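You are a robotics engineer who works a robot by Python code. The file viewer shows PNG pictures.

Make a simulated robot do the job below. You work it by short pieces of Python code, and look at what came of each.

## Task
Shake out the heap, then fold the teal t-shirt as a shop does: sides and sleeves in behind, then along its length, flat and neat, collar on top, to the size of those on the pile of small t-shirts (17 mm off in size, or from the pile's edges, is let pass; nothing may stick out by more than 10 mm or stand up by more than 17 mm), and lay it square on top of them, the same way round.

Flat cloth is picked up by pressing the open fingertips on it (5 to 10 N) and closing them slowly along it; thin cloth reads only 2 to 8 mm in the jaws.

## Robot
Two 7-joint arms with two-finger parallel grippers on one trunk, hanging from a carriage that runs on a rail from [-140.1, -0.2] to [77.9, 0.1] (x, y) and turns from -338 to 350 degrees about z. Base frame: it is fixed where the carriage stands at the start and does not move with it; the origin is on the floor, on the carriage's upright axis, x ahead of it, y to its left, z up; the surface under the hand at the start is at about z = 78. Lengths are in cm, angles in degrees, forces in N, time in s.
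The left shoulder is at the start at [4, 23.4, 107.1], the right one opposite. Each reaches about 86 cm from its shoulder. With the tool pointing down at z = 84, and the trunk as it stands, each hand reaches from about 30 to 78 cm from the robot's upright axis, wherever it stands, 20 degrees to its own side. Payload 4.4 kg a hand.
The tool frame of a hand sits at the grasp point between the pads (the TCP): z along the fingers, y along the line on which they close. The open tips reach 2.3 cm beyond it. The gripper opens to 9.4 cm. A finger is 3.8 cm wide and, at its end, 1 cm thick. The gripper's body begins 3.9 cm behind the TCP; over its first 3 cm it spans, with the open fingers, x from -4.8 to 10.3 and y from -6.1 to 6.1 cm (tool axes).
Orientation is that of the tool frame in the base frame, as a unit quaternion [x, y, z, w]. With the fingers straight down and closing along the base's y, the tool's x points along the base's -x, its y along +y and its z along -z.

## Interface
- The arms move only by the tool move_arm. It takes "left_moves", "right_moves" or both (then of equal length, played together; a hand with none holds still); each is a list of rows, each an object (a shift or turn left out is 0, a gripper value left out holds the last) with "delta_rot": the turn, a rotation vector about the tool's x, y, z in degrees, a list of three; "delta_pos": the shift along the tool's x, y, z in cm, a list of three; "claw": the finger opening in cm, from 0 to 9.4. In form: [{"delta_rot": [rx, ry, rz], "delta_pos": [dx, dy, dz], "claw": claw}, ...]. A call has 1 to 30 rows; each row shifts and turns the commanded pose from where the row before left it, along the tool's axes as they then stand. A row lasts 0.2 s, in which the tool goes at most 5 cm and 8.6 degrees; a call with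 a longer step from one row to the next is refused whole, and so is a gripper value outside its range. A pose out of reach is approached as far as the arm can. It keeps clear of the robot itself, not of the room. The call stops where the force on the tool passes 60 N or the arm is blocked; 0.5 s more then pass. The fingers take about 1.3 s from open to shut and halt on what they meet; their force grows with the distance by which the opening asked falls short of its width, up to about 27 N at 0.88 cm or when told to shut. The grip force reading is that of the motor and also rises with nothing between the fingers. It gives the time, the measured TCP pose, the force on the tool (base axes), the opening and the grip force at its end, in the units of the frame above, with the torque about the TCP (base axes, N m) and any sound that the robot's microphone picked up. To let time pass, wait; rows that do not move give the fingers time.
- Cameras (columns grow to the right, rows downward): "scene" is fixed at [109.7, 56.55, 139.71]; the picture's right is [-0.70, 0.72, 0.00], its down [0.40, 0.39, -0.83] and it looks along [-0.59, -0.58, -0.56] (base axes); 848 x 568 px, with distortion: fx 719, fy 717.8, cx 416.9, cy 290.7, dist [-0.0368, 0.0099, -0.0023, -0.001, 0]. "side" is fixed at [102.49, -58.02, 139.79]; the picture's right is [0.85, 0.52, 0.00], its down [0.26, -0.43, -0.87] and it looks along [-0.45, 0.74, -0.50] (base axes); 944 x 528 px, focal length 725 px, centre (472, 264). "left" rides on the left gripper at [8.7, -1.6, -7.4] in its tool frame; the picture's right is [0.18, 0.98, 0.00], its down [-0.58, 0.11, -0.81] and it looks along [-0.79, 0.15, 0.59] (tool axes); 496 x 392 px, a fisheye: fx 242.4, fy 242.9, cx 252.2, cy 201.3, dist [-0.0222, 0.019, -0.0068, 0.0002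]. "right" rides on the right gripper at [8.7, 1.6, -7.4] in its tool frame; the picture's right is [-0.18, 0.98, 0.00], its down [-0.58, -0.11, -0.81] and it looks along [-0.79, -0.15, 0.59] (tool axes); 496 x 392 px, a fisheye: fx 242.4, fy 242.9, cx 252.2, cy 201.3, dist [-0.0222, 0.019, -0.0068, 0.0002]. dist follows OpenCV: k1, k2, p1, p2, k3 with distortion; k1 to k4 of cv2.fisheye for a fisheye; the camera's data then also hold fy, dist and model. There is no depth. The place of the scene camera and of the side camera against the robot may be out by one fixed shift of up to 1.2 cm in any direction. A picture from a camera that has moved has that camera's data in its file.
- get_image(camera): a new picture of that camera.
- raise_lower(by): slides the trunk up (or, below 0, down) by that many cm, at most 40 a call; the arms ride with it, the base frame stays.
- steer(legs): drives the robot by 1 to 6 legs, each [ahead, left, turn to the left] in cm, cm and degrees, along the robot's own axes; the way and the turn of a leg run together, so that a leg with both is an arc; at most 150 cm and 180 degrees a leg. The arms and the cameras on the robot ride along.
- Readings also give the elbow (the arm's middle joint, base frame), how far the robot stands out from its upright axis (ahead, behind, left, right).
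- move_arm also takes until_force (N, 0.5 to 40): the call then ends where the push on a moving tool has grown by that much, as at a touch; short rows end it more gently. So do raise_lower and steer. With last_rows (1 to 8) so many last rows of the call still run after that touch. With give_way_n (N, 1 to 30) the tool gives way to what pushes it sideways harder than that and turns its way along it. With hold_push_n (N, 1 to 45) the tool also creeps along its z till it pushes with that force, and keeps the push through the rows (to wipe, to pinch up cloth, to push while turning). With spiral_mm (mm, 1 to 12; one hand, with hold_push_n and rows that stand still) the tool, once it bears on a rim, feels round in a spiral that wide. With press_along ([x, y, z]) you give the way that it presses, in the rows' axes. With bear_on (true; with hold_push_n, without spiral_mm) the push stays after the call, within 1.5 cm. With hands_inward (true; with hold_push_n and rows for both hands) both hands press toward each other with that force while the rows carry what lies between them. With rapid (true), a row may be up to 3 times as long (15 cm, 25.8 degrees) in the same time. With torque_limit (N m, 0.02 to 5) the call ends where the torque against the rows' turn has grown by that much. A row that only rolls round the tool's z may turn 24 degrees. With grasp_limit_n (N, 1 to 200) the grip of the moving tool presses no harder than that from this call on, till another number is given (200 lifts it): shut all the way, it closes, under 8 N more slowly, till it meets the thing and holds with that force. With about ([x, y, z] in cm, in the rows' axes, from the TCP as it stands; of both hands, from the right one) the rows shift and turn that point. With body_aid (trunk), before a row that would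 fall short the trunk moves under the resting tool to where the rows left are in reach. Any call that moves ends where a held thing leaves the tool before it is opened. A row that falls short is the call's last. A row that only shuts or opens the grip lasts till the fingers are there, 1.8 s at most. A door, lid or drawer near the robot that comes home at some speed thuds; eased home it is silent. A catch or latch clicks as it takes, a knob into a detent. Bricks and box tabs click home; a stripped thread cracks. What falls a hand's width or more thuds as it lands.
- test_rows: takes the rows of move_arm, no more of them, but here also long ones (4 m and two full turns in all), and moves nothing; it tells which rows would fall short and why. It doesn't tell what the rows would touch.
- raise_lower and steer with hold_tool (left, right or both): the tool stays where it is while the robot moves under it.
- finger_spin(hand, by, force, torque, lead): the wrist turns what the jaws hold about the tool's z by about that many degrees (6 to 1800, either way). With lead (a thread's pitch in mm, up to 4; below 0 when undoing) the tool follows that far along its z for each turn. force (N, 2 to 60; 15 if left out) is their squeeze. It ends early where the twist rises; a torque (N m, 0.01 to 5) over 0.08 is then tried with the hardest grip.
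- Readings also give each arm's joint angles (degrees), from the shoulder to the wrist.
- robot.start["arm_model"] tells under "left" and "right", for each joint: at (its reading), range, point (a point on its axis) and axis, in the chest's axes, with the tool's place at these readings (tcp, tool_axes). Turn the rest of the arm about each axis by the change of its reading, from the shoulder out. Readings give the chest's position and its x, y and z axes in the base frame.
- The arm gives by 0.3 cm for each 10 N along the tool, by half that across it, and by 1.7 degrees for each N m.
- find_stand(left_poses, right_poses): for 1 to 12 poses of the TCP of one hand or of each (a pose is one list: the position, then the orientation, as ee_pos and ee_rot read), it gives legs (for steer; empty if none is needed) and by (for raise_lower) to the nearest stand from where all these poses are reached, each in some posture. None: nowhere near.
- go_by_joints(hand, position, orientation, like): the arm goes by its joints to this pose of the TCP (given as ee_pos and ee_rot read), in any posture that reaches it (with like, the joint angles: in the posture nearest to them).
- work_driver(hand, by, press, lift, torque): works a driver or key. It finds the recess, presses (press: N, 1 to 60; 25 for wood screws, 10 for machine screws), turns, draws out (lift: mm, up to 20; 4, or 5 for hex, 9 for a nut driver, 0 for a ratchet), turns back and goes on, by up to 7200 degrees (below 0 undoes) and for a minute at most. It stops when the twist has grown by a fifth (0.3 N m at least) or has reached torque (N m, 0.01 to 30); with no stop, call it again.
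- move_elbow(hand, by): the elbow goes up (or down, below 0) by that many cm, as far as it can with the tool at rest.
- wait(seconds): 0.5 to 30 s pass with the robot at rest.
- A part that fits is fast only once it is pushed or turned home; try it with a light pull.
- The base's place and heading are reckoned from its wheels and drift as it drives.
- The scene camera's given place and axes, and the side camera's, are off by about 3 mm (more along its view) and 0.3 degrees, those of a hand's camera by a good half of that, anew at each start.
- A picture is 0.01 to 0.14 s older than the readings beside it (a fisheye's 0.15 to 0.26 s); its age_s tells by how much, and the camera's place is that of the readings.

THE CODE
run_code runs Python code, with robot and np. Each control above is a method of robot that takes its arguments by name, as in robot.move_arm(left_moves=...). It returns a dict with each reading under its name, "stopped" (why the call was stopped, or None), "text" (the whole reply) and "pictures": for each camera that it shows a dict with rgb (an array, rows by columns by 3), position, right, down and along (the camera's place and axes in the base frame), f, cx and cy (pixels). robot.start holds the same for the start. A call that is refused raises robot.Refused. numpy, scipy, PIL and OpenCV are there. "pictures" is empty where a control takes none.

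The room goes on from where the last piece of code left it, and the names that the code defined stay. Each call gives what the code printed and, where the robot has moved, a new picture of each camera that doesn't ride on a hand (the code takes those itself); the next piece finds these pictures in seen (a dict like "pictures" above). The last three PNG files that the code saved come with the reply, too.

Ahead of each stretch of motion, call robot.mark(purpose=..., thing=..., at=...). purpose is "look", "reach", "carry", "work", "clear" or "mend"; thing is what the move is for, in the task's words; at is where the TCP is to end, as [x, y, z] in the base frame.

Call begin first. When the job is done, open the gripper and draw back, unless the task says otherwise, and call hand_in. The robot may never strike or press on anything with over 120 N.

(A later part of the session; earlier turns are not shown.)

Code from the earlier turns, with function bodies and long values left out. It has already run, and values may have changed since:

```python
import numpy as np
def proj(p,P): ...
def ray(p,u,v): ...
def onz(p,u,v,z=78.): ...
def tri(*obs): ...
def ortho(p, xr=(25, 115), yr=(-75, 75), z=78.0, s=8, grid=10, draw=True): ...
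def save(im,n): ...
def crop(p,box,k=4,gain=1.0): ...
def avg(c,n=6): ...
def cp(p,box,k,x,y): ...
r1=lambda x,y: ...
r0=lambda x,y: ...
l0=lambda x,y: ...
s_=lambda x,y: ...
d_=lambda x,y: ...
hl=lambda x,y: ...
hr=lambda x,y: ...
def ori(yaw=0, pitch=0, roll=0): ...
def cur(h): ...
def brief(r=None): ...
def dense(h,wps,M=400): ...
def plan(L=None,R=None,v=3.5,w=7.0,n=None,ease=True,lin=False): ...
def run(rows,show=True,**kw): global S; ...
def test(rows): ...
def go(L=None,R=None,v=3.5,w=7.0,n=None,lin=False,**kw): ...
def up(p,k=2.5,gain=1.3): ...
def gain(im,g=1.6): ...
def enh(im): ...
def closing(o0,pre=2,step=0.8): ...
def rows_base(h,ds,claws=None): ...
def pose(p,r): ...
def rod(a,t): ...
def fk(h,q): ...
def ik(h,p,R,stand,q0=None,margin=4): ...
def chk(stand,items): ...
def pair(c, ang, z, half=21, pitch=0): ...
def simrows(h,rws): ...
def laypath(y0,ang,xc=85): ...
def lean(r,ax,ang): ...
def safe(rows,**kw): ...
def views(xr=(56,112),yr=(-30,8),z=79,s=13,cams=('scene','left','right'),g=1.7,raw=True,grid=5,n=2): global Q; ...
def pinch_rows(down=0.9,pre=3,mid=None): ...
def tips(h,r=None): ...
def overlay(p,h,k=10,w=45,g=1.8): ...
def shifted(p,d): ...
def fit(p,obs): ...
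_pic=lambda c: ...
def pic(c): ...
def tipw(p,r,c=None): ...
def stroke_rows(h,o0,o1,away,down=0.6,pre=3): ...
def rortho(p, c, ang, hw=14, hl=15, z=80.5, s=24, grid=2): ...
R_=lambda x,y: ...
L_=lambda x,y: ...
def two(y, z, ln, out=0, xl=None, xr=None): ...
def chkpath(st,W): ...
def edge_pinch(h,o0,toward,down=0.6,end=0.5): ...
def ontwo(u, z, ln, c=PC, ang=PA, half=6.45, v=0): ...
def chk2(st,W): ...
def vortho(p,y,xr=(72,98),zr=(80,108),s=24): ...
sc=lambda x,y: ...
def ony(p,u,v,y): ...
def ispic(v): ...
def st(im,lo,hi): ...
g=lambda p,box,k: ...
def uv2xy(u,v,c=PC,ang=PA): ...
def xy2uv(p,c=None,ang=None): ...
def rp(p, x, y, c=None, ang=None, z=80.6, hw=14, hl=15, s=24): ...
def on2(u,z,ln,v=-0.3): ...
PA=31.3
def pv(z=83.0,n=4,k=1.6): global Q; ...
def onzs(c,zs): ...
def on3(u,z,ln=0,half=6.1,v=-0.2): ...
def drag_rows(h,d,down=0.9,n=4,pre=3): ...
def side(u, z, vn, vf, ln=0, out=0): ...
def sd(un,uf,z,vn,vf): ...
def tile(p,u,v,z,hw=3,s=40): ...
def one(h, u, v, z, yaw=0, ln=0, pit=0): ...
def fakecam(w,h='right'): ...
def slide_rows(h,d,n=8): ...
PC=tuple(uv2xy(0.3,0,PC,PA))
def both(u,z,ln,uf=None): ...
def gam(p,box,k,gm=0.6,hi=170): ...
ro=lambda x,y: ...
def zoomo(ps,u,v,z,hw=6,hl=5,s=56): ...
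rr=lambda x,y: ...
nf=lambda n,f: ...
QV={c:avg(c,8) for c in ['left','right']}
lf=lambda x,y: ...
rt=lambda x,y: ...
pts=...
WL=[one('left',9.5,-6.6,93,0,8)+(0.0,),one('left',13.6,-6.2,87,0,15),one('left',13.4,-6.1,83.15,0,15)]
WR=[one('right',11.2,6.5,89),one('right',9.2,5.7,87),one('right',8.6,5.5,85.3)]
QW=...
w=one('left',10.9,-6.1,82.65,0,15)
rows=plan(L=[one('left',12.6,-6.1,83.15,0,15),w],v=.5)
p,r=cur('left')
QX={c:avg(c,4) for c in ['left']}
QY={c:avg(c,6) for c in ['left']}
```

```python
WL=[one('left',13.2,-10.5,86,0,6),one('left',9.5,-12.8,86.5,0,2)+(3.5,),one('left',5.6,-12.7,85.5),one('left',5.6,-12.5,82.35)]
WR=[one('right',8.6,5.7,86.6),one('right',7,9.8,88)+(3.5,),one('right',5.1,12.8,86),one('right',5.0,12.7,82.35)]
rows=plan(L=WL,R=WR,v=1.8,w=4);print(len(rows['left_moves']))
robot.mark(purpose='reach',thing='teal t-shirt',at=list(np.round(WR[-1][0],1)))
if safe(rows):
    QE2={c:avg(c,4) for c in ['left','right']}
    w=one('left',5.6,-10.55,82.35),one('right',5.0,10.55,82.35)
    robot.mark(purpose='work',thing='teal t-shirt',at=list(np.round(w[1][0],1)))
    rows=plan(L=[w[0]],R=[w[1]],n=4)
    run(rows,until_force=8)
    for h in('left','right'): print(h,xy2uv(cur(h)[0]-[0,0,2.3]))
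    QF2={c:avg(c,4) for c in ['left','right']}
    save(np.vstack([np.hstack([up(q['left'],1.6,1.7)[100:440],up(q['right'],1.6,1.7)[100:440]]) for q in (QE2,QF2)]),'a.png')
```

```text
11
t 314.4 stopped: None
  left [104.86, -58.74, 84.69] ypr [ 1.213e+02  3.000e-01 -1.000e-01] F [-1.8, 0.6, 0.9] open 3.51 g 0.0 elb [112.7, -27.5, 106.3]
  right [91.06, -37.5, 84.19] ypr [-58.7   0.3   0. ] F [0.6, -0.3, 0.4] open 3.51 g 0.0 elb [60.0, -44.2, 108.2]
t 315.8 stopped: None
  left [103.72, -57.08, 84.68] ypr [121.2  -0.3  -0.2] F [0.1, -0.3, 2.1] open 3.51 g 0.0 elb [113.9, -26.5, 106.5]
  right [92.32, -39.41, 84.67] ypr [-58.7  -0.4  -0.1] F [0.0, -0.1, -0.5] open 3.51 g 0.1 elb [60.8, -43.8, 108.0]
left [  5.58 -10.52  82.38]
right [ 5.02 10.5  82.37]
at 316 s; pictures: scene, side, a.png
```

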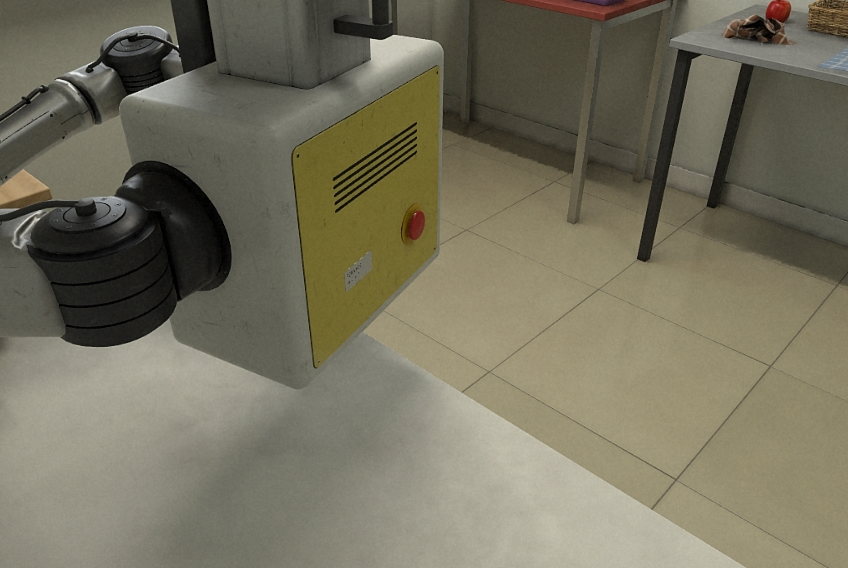

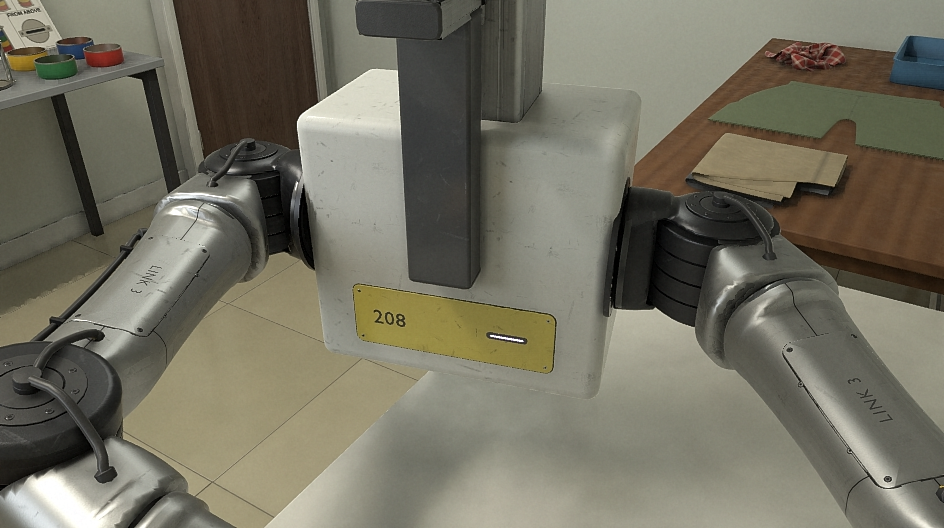

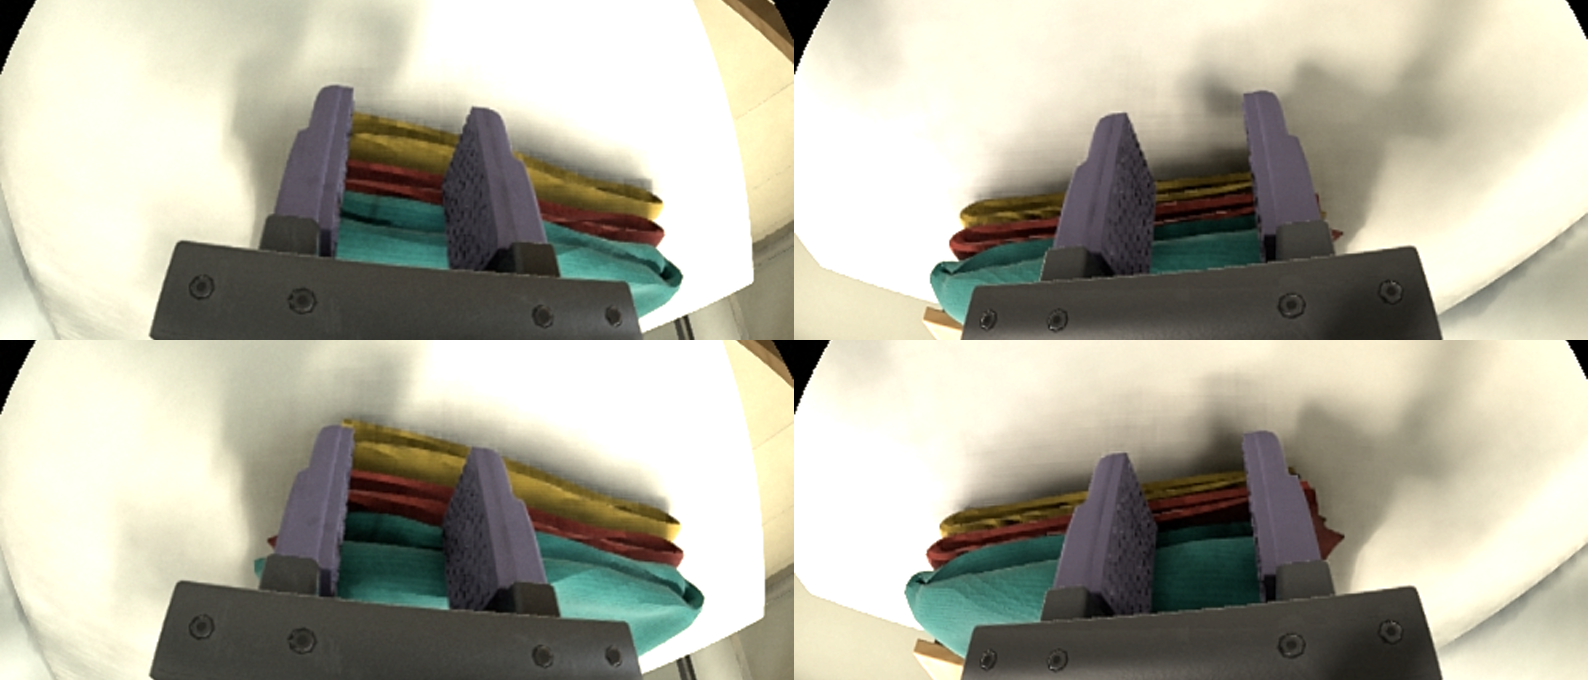

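```python
WL=[one('left',5.6,-11.9,83.0),one('left',4.5,-11.3,89.5),one('left',-0.5,-6.6,100)+(1.0,)]
WR=[one('right',5.0,11.9,83.0),one('right',4,11.3,89.5),one('right',-0.5,6.3,100)+(1.0,)]
rows=plan(L=WL,R=WR,v=2.4,w=4)
robot.mark(purpose='clear',thing='teal t-shirt',at=list(np.round(WR[-1][0],1)))
safe(rows)
Q={c:avg(c,10) for c in ['left','right']};QZ=Q
save(crop(Q['left'],(120,5,360,185),5.8,1.9),'a.png')
save(crop(Q['right'],(145,10,385,190),5.8,1.9),'b.png')
save(np.hstack([rortho(Q[c],PC,PA,z=84.2) for c in ('left','right')]),'c.png')
print([xy2uv(Q[c]['position']) for c in Q])
```

```text
t 318.7 stopped: None
  left [96.59, -56.89, 102.26] ypr [1.217e+02 1.000e-01 5.000e-01] F [0.4, 0.1, -0.5] open 0.99 g 0.1 elb [111.0, -27.6, 115.5]
  right [89.72, -45.8, 102.3] ypr [-59.   -0.1   0.1] F [0.8, -0.1, -1.8] open 0.99 g 0.1 elb [57.1, -43.9, 117.0]
[array([  1.41, -15.29, 109.69]), array([  1.21,  15.04, 109.79])]
at 319 s; pictures: scene, side, a.png, b.png, c.png
```

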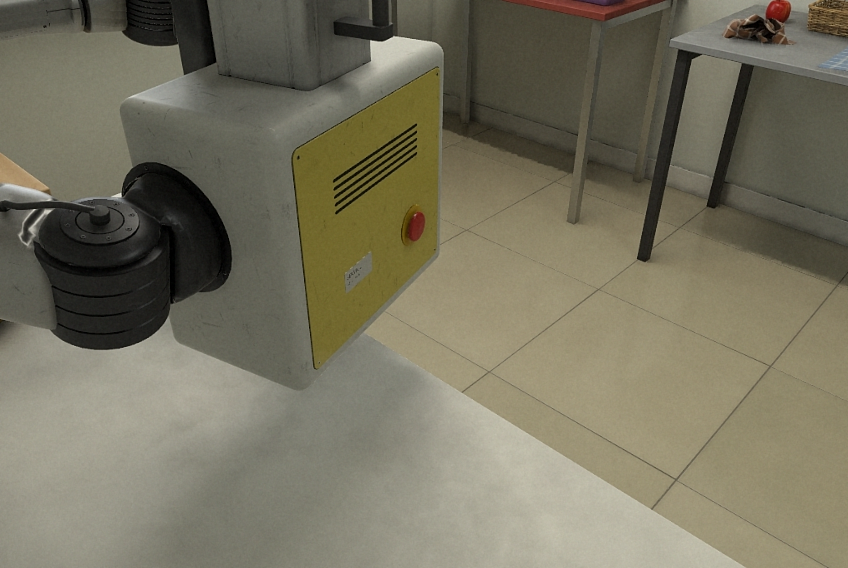

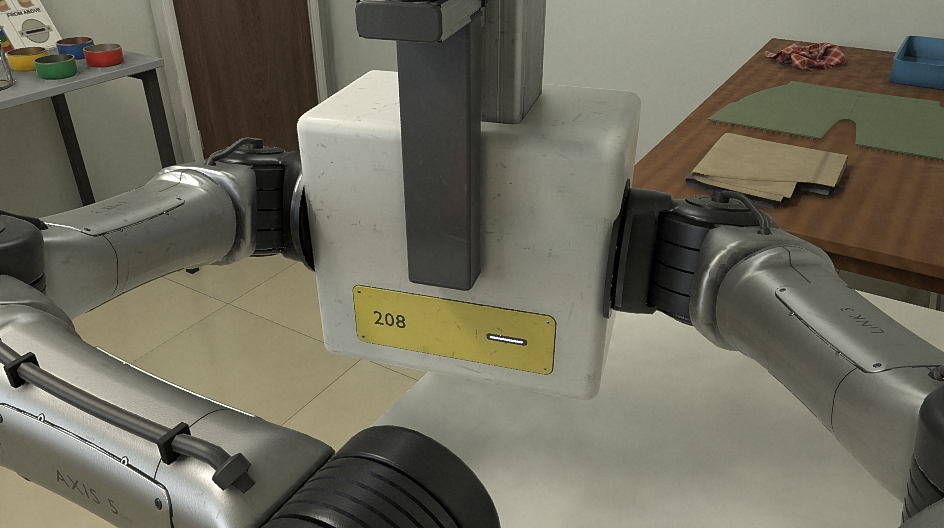

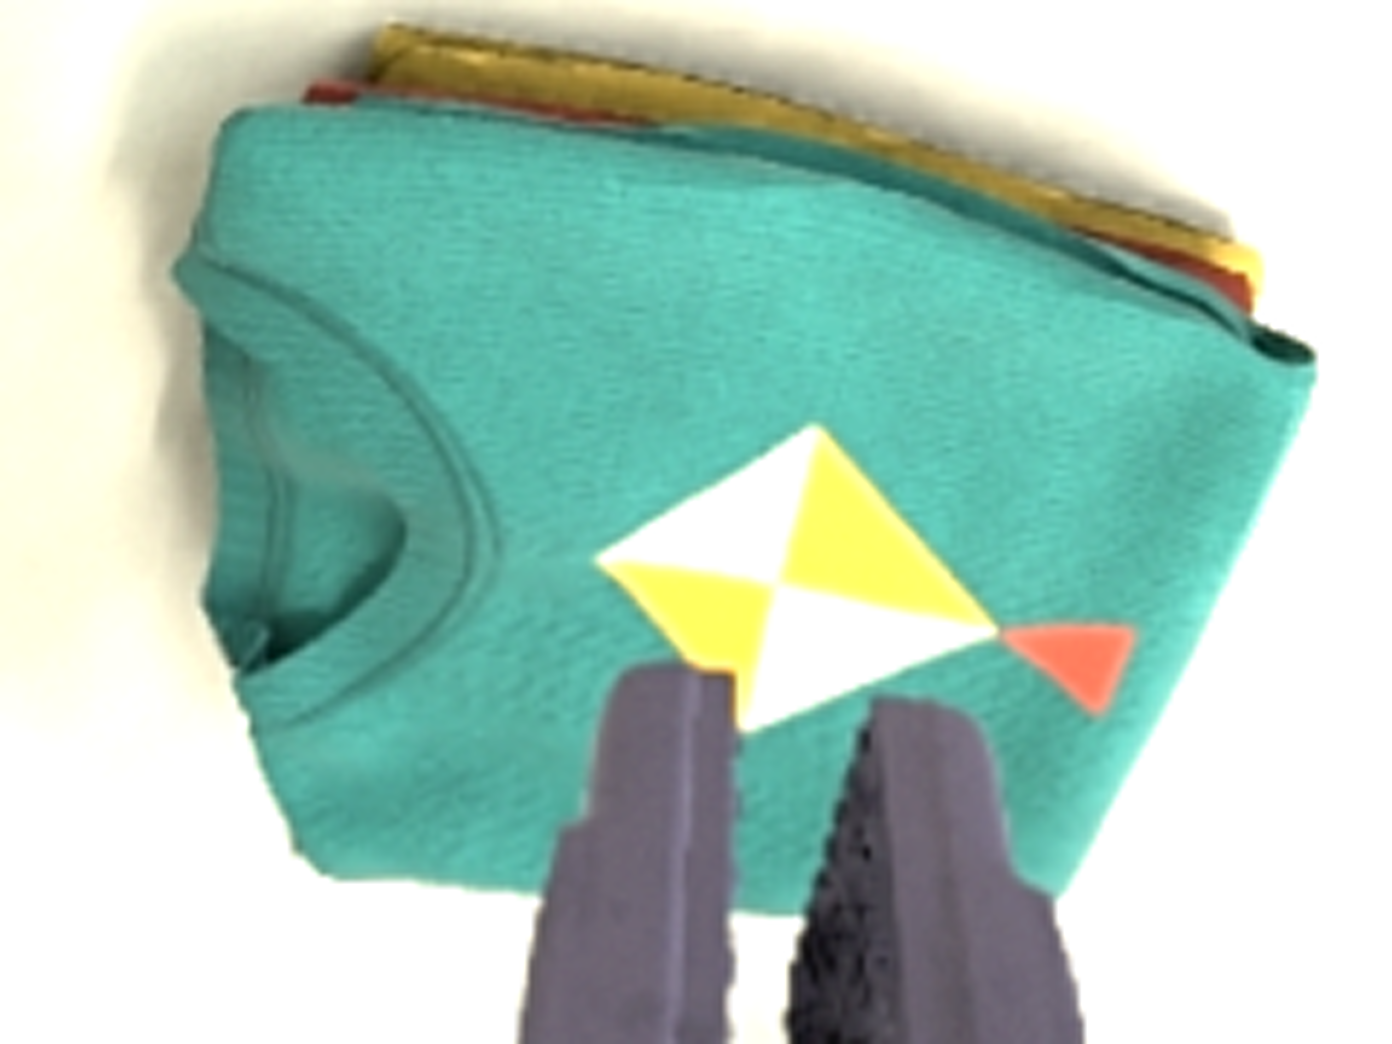

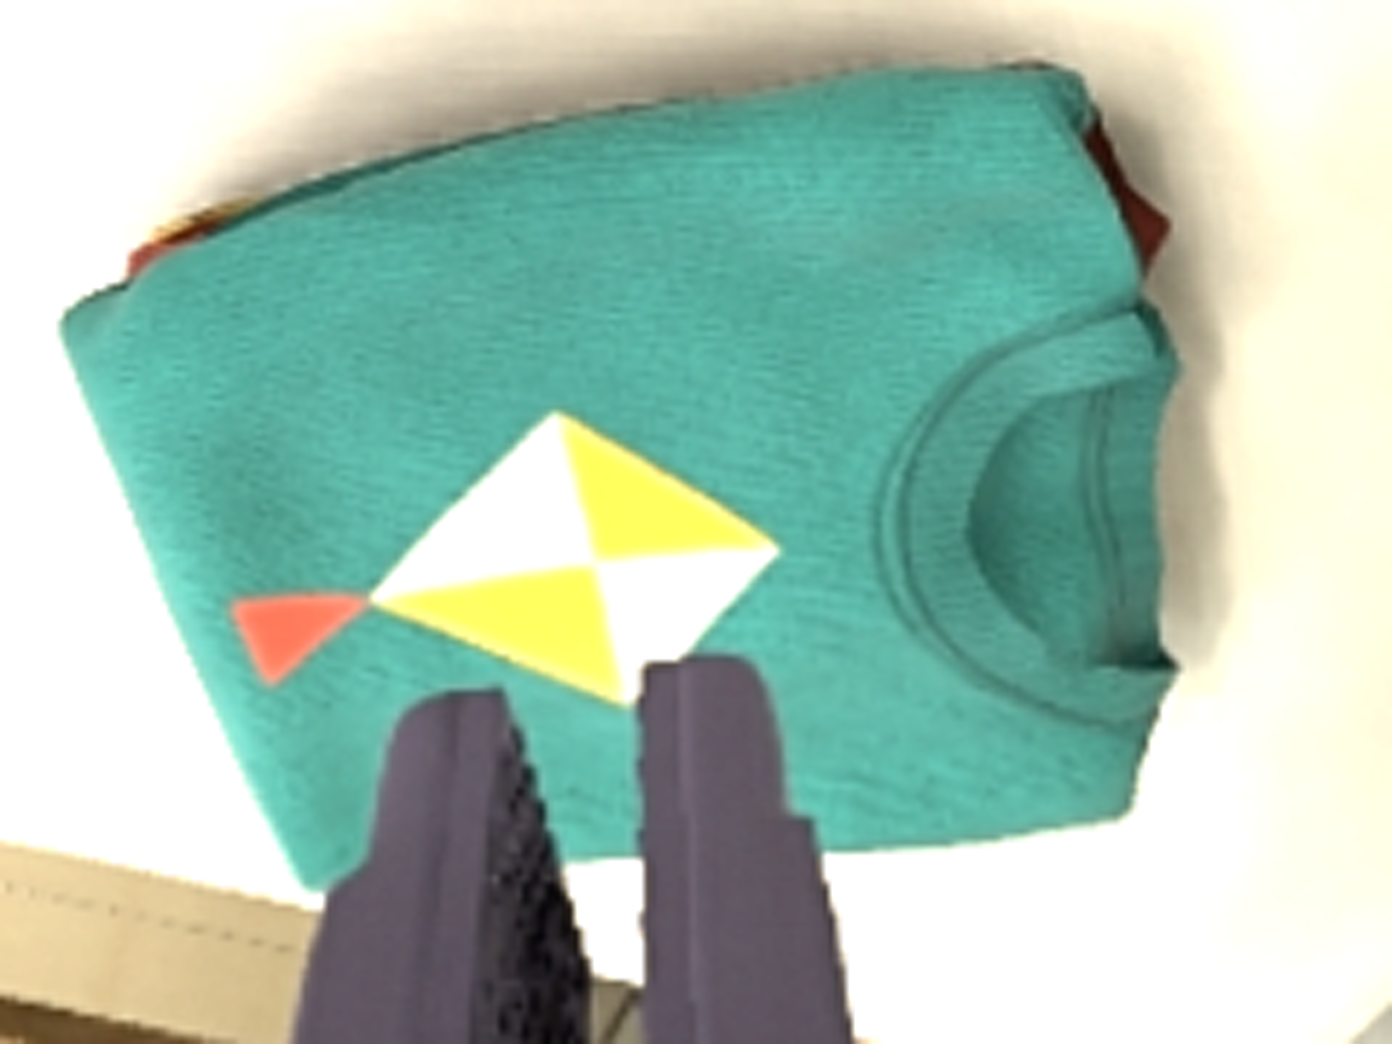

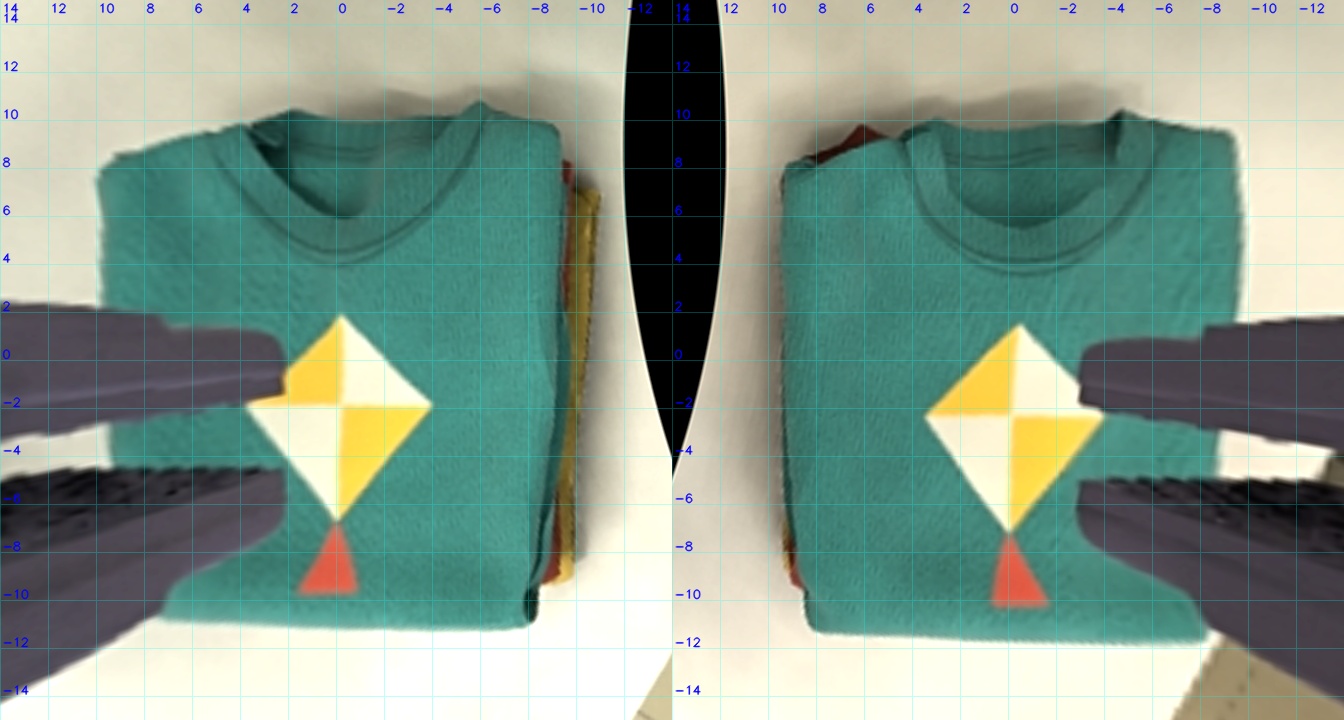

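```python
lf=lambda x,y:cp(Q['left'],(120,5),5.8,x,y); rt=lambda x,y:cp(Q['right'],(145,10),5.8,x,y)
pts={'kite c':[lf(778,582),rt(595,563)],'kite top':[lf(593,559),rt(783,549)],'kite bot':[lf(1000,632),rt(369,600)],'kite far':[lf(817,423),rt(632,709)],'kite near':[lf(746,736),rt(556,410)],'red far':[lf(1138,627),rt(270,688)],'red near':[lf(1100,718),rt(230,603)],
'near neck in':[lf(238,678),rt(1160,355)],'near neck out':[lf(255,728),rt(1140,298)],'collar apex':[lf(503,545),rt(874,520)],'collar in apex':[lf(406,520),rt(968,520)],'far neck in':[lf(172,272),rt(1181,668)],'far neck out':[lf(196,243),rt(1155,712)],'far sh':[lf(235,112),rt(1126,815)],'near sh':[lf(330,878),rt(1045,68)],'tab':[lf(297,852),rt(1092,112)],
'back collar near':[lf(203,605),rt(1180,368)],'back seam mid':[lf(292,510),rt(1085,500)],'fold far':[lf(1315,368),rt(315,892)]}
for k,v in pts.items(): 
    t=tri(*v);print(k,xy2uv(t[0]).tolist(),t[1])
print('red neck',onzs(rt(1172,226),(80.8,)),'red far corner',onzs(lf(307,88),(80.3,)),'red fold',onzs(lf(1252,295),(80.6,)),onzs(rt(128,265),(80.6,)))
print('fold near',onzs(rt(60,325),(83.5,84,84.5)))
for x,y in ((360,98),(680,128),(850,142),(1000,198)): print('far hem side',onzs(lf(x,y),(82.5,)))
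for x,y in ((300,108),(500,118),(700,148),(900,195)): print('far side',onzs(lf(x,y),(83.7,)))
for x,y in ((300,192),(500,135),(700,100),(870,72),(1000,70)): print('near side',onzs(rt(x,y),(82.5,83.8,)))
```

```text
kite c [-2.12, -0.22, 84.11] [0.2, 0.2]
kite top [1.76, -0.36, 84.46] [0.17, 0.17]
kite bot [-7.02, -0.02, 84.2] [0.21, 0.21]
kite far [-2.09, -4.11, 84.28] [0.19, 0.19]
kite near [-2.12, 3.66, 84.51] [0.16, 0.16]
red far [-9.65, -1.28, 84.89] [0.22, 0.22]
red near [-9.63, 1.17, 85.01] [0.23, 0.23]
near neck in [9.51, 3.47, 84.64] [0.03, 0.03]
near neck out [9.1, 4.78, 84.75] [0.07, 0.07]
collar apex [3.7, -0.18, 84.02] [0.14, 0.14]
collar in apex [5.76, -0.51, 83.9] [0.18, 0.18]
far neck in [11.02, -5.6, 83.14] [0.14, 0.14]
far neck out [10.26, -6.44, 83.73] [0.17, 0.17]
far sh [9.47, -9.26, 84.24] [0.08, 0.08]
near sh [7.47, 9.44, 84.67] [0.04, 0.04]
tab [8.27, 8.58, 84.74] [0.05, 0.05]
back collar near [10.57, 2.48, 83.23] [0.16, 0.16]
back seam mid [8.33, -0.4, 83.64] [0.12, 0.12]
fold far [-11.08, -7.99, 84.47] [0.18, 0.18]
red neck [[11.0, 4.89, 80.8]] red far corner [[9.3, -8.89, 80.3]] red fold [[-10.71, -8.08, 80.6]] [[-10.94, 7.9, 80.6]]
fold near [[-11.58, 7.85, 83.5], [-11.34, 7.98, 84.0], [-11.09, 8.12, 84.5]]
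far hem side [[7.68, -9.19, 82.5]]
far hem side [[1.68, -9.19, 82.5]]
far hem side [[-1.43, -9.5, 82.5]]
far hem side [[-4.44, -9.04, 82.5]]
far side [[8.5, -9.23, 83.7]]
far side [[4.84, -9.25, 83.7]]
far side [[1.25, -9.13, 83.7]]
far side [[-2.41, -8.92, 83.7]]
near side [[-6.29, 8.78, 82.5], [-5.93, 9.08, 83.8]]
near side [[-2.29, 8.95, 82.5], [-2.13, 9.24, 83.8]]
near side [[1.46, 8.94, 82.5], [1.45, 9.23, 83.8]]
near side [[4.65, 9.1, 82.5], [4.49, 9.38, 83.8]]
near side [[7.1, 8.95, 82.5], [6.82, 9.24, 83.8]]
at 319 s; pictures: none, as the robot has not moved
```

```python
WL=[one('left',3,-8.5,101.5),one('left',5,-9.5,102.5)+(6.0,),one('left',5.5,-9.8,103)]
WR=[one('right',-6.5,4,94,-45)+(4.5,),one('right',-9.2,0.5,88,-85),one('right',-9.3,0,85.2,-90)]
rows=plan(L=WL,R=WR,v=2.6,w=7.8);print(len(rows['left_moves']))
robot.mark(purpose='reach',thing='teal t-shirt',at=list(np.round(WR[-1][0],1)))
if safe(rows):
    robot.mark(purpose='work',thing='teal t-shirt',at=list(np.round(WR[-1][0]-[0,0,2.1],1)))
    run({'right_moves':[{'delta_pos':[0,0,.6]}]*3+[{}]*7},hold_push_n=10)
    p,r=cur('right');print(xy2uv(p+r.apply([0,0,2.3])))
    W=[one('right',-9.3,0,87,-90),one('right',-8,5,96,-70)+(6.0,),one('right',-7,9,102,-45)]
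    robot.mark(purpose='clear',thing='teal t-shirt',at=list(np.round(W[-1][0],1)))
    safe(plan(R=W,v=2.4,w=6))
    Q={c:avg(c,10) for c in ['left','right']};QZ2=Q
    save(np.hstack([up(Q['left'],1.6,1.7),up(Q['right'],1.6,1.7)]),'b.png')
    save(np.hstack([rortho(Q[c],PC,PA,z=84.2) for c in ('left','right')]),'c.png')
    print([xy2uv(Q[c]['position']) for c in Q])
```

```text
14
t 322.1 stopped: None
  left [103.24, -56.56, 105.33] ypr [121.2   0.3  -0.3] F [-1.2, 0.6, 1.4] open 6.03 g 0.0 elb [112.9, -25.8, 116.7]
  right [85.56, -55.89, 87.49] ypr [-1.484e+02 -2.000e-01  1.000e-01] F [0.5, -1.0, 0.1] open 4.5 g 0.1 elb [55.1, -45.8, 110.4]
t 324.3 stopped: None
  left [103.25, -56.61, 105.36] ypr [121.2   0.3  -0.3] F [-1.2, 1.1, 1.8] open 6.03 g 0.2 elb [112.9, -25.9, 116.7]
  right [85.56, -55.93, 85.34] ypr [-148.4   -0.3    0.2] F [-0.3, 0.6, 10.1] open 4.47 g 0.0 elb [55.2, -45.9, 109.0]
[-9.33 -0.11 83.04]
t 327.3 stopped: None
  left [103.24, -56.57, 105.34] ypr [121.2   0.3  -0.3] F [-1.6, 1.2, 2.3] open 6.03 g 0.1 elb [112.9, -25.9, 116.7]
  right [82.89, -46.85, 103.81] ypr [-104.   -0.    0.] F [-0.1, -0.5, -0.2] open 6.0 g 0.1 elb [50.3, -45.0, 119.4]
[array([  7.07, -18.52, 112.76]), array([  0.47,  13.98, 111.29])]
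at 327 s; pictures: scene, side, b.png, c.png
```

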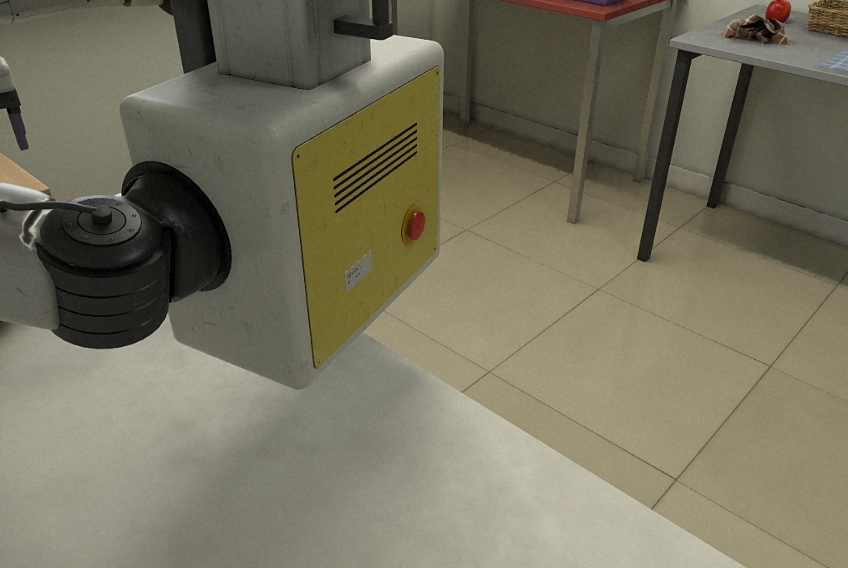

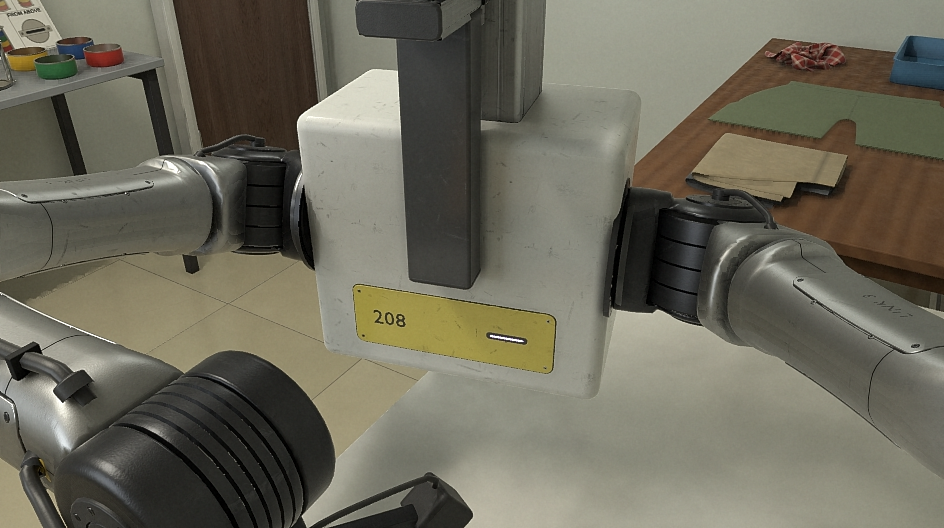

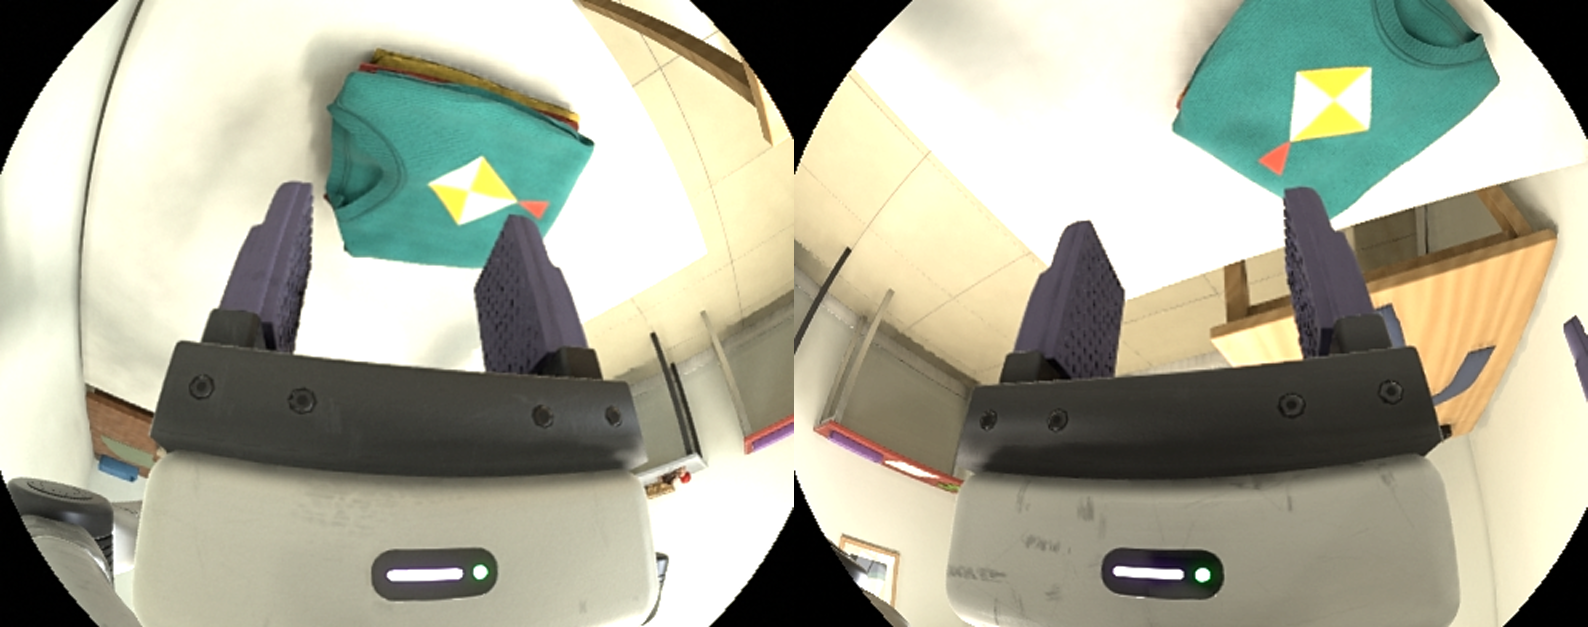

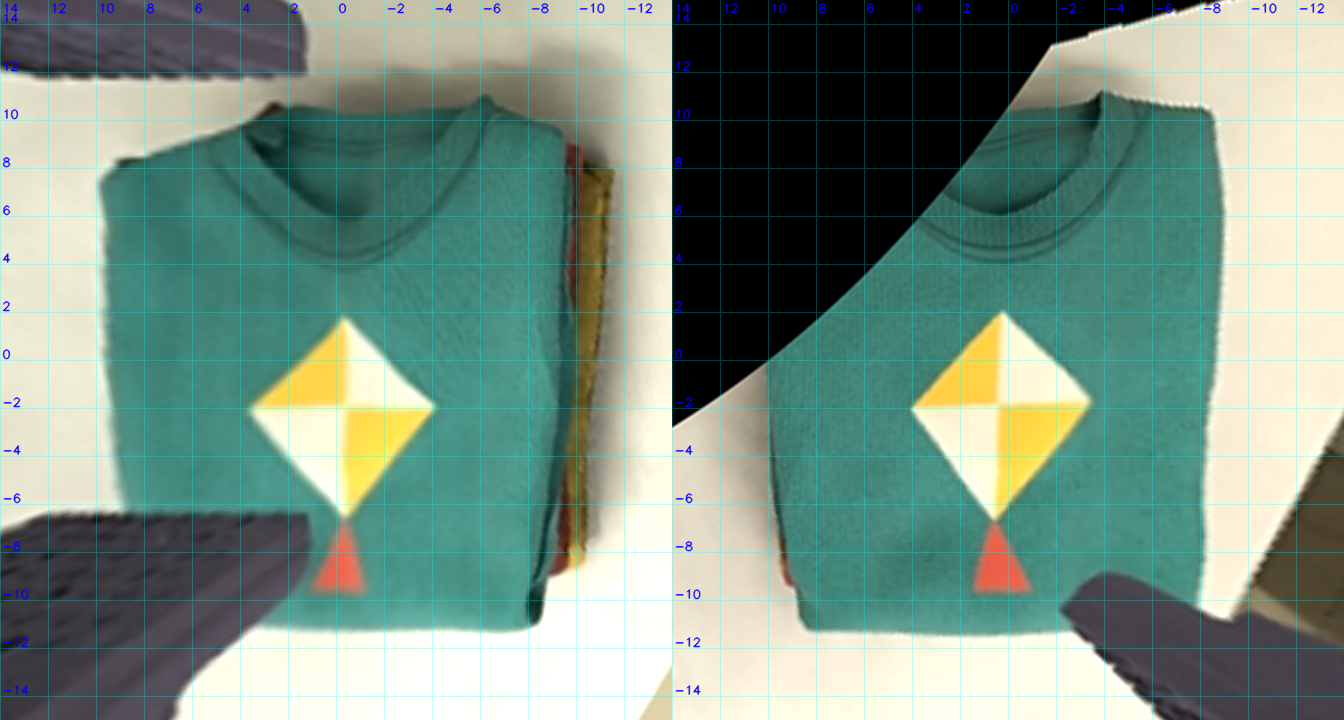

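Request:
hand_in()

```text
Handed in.
```

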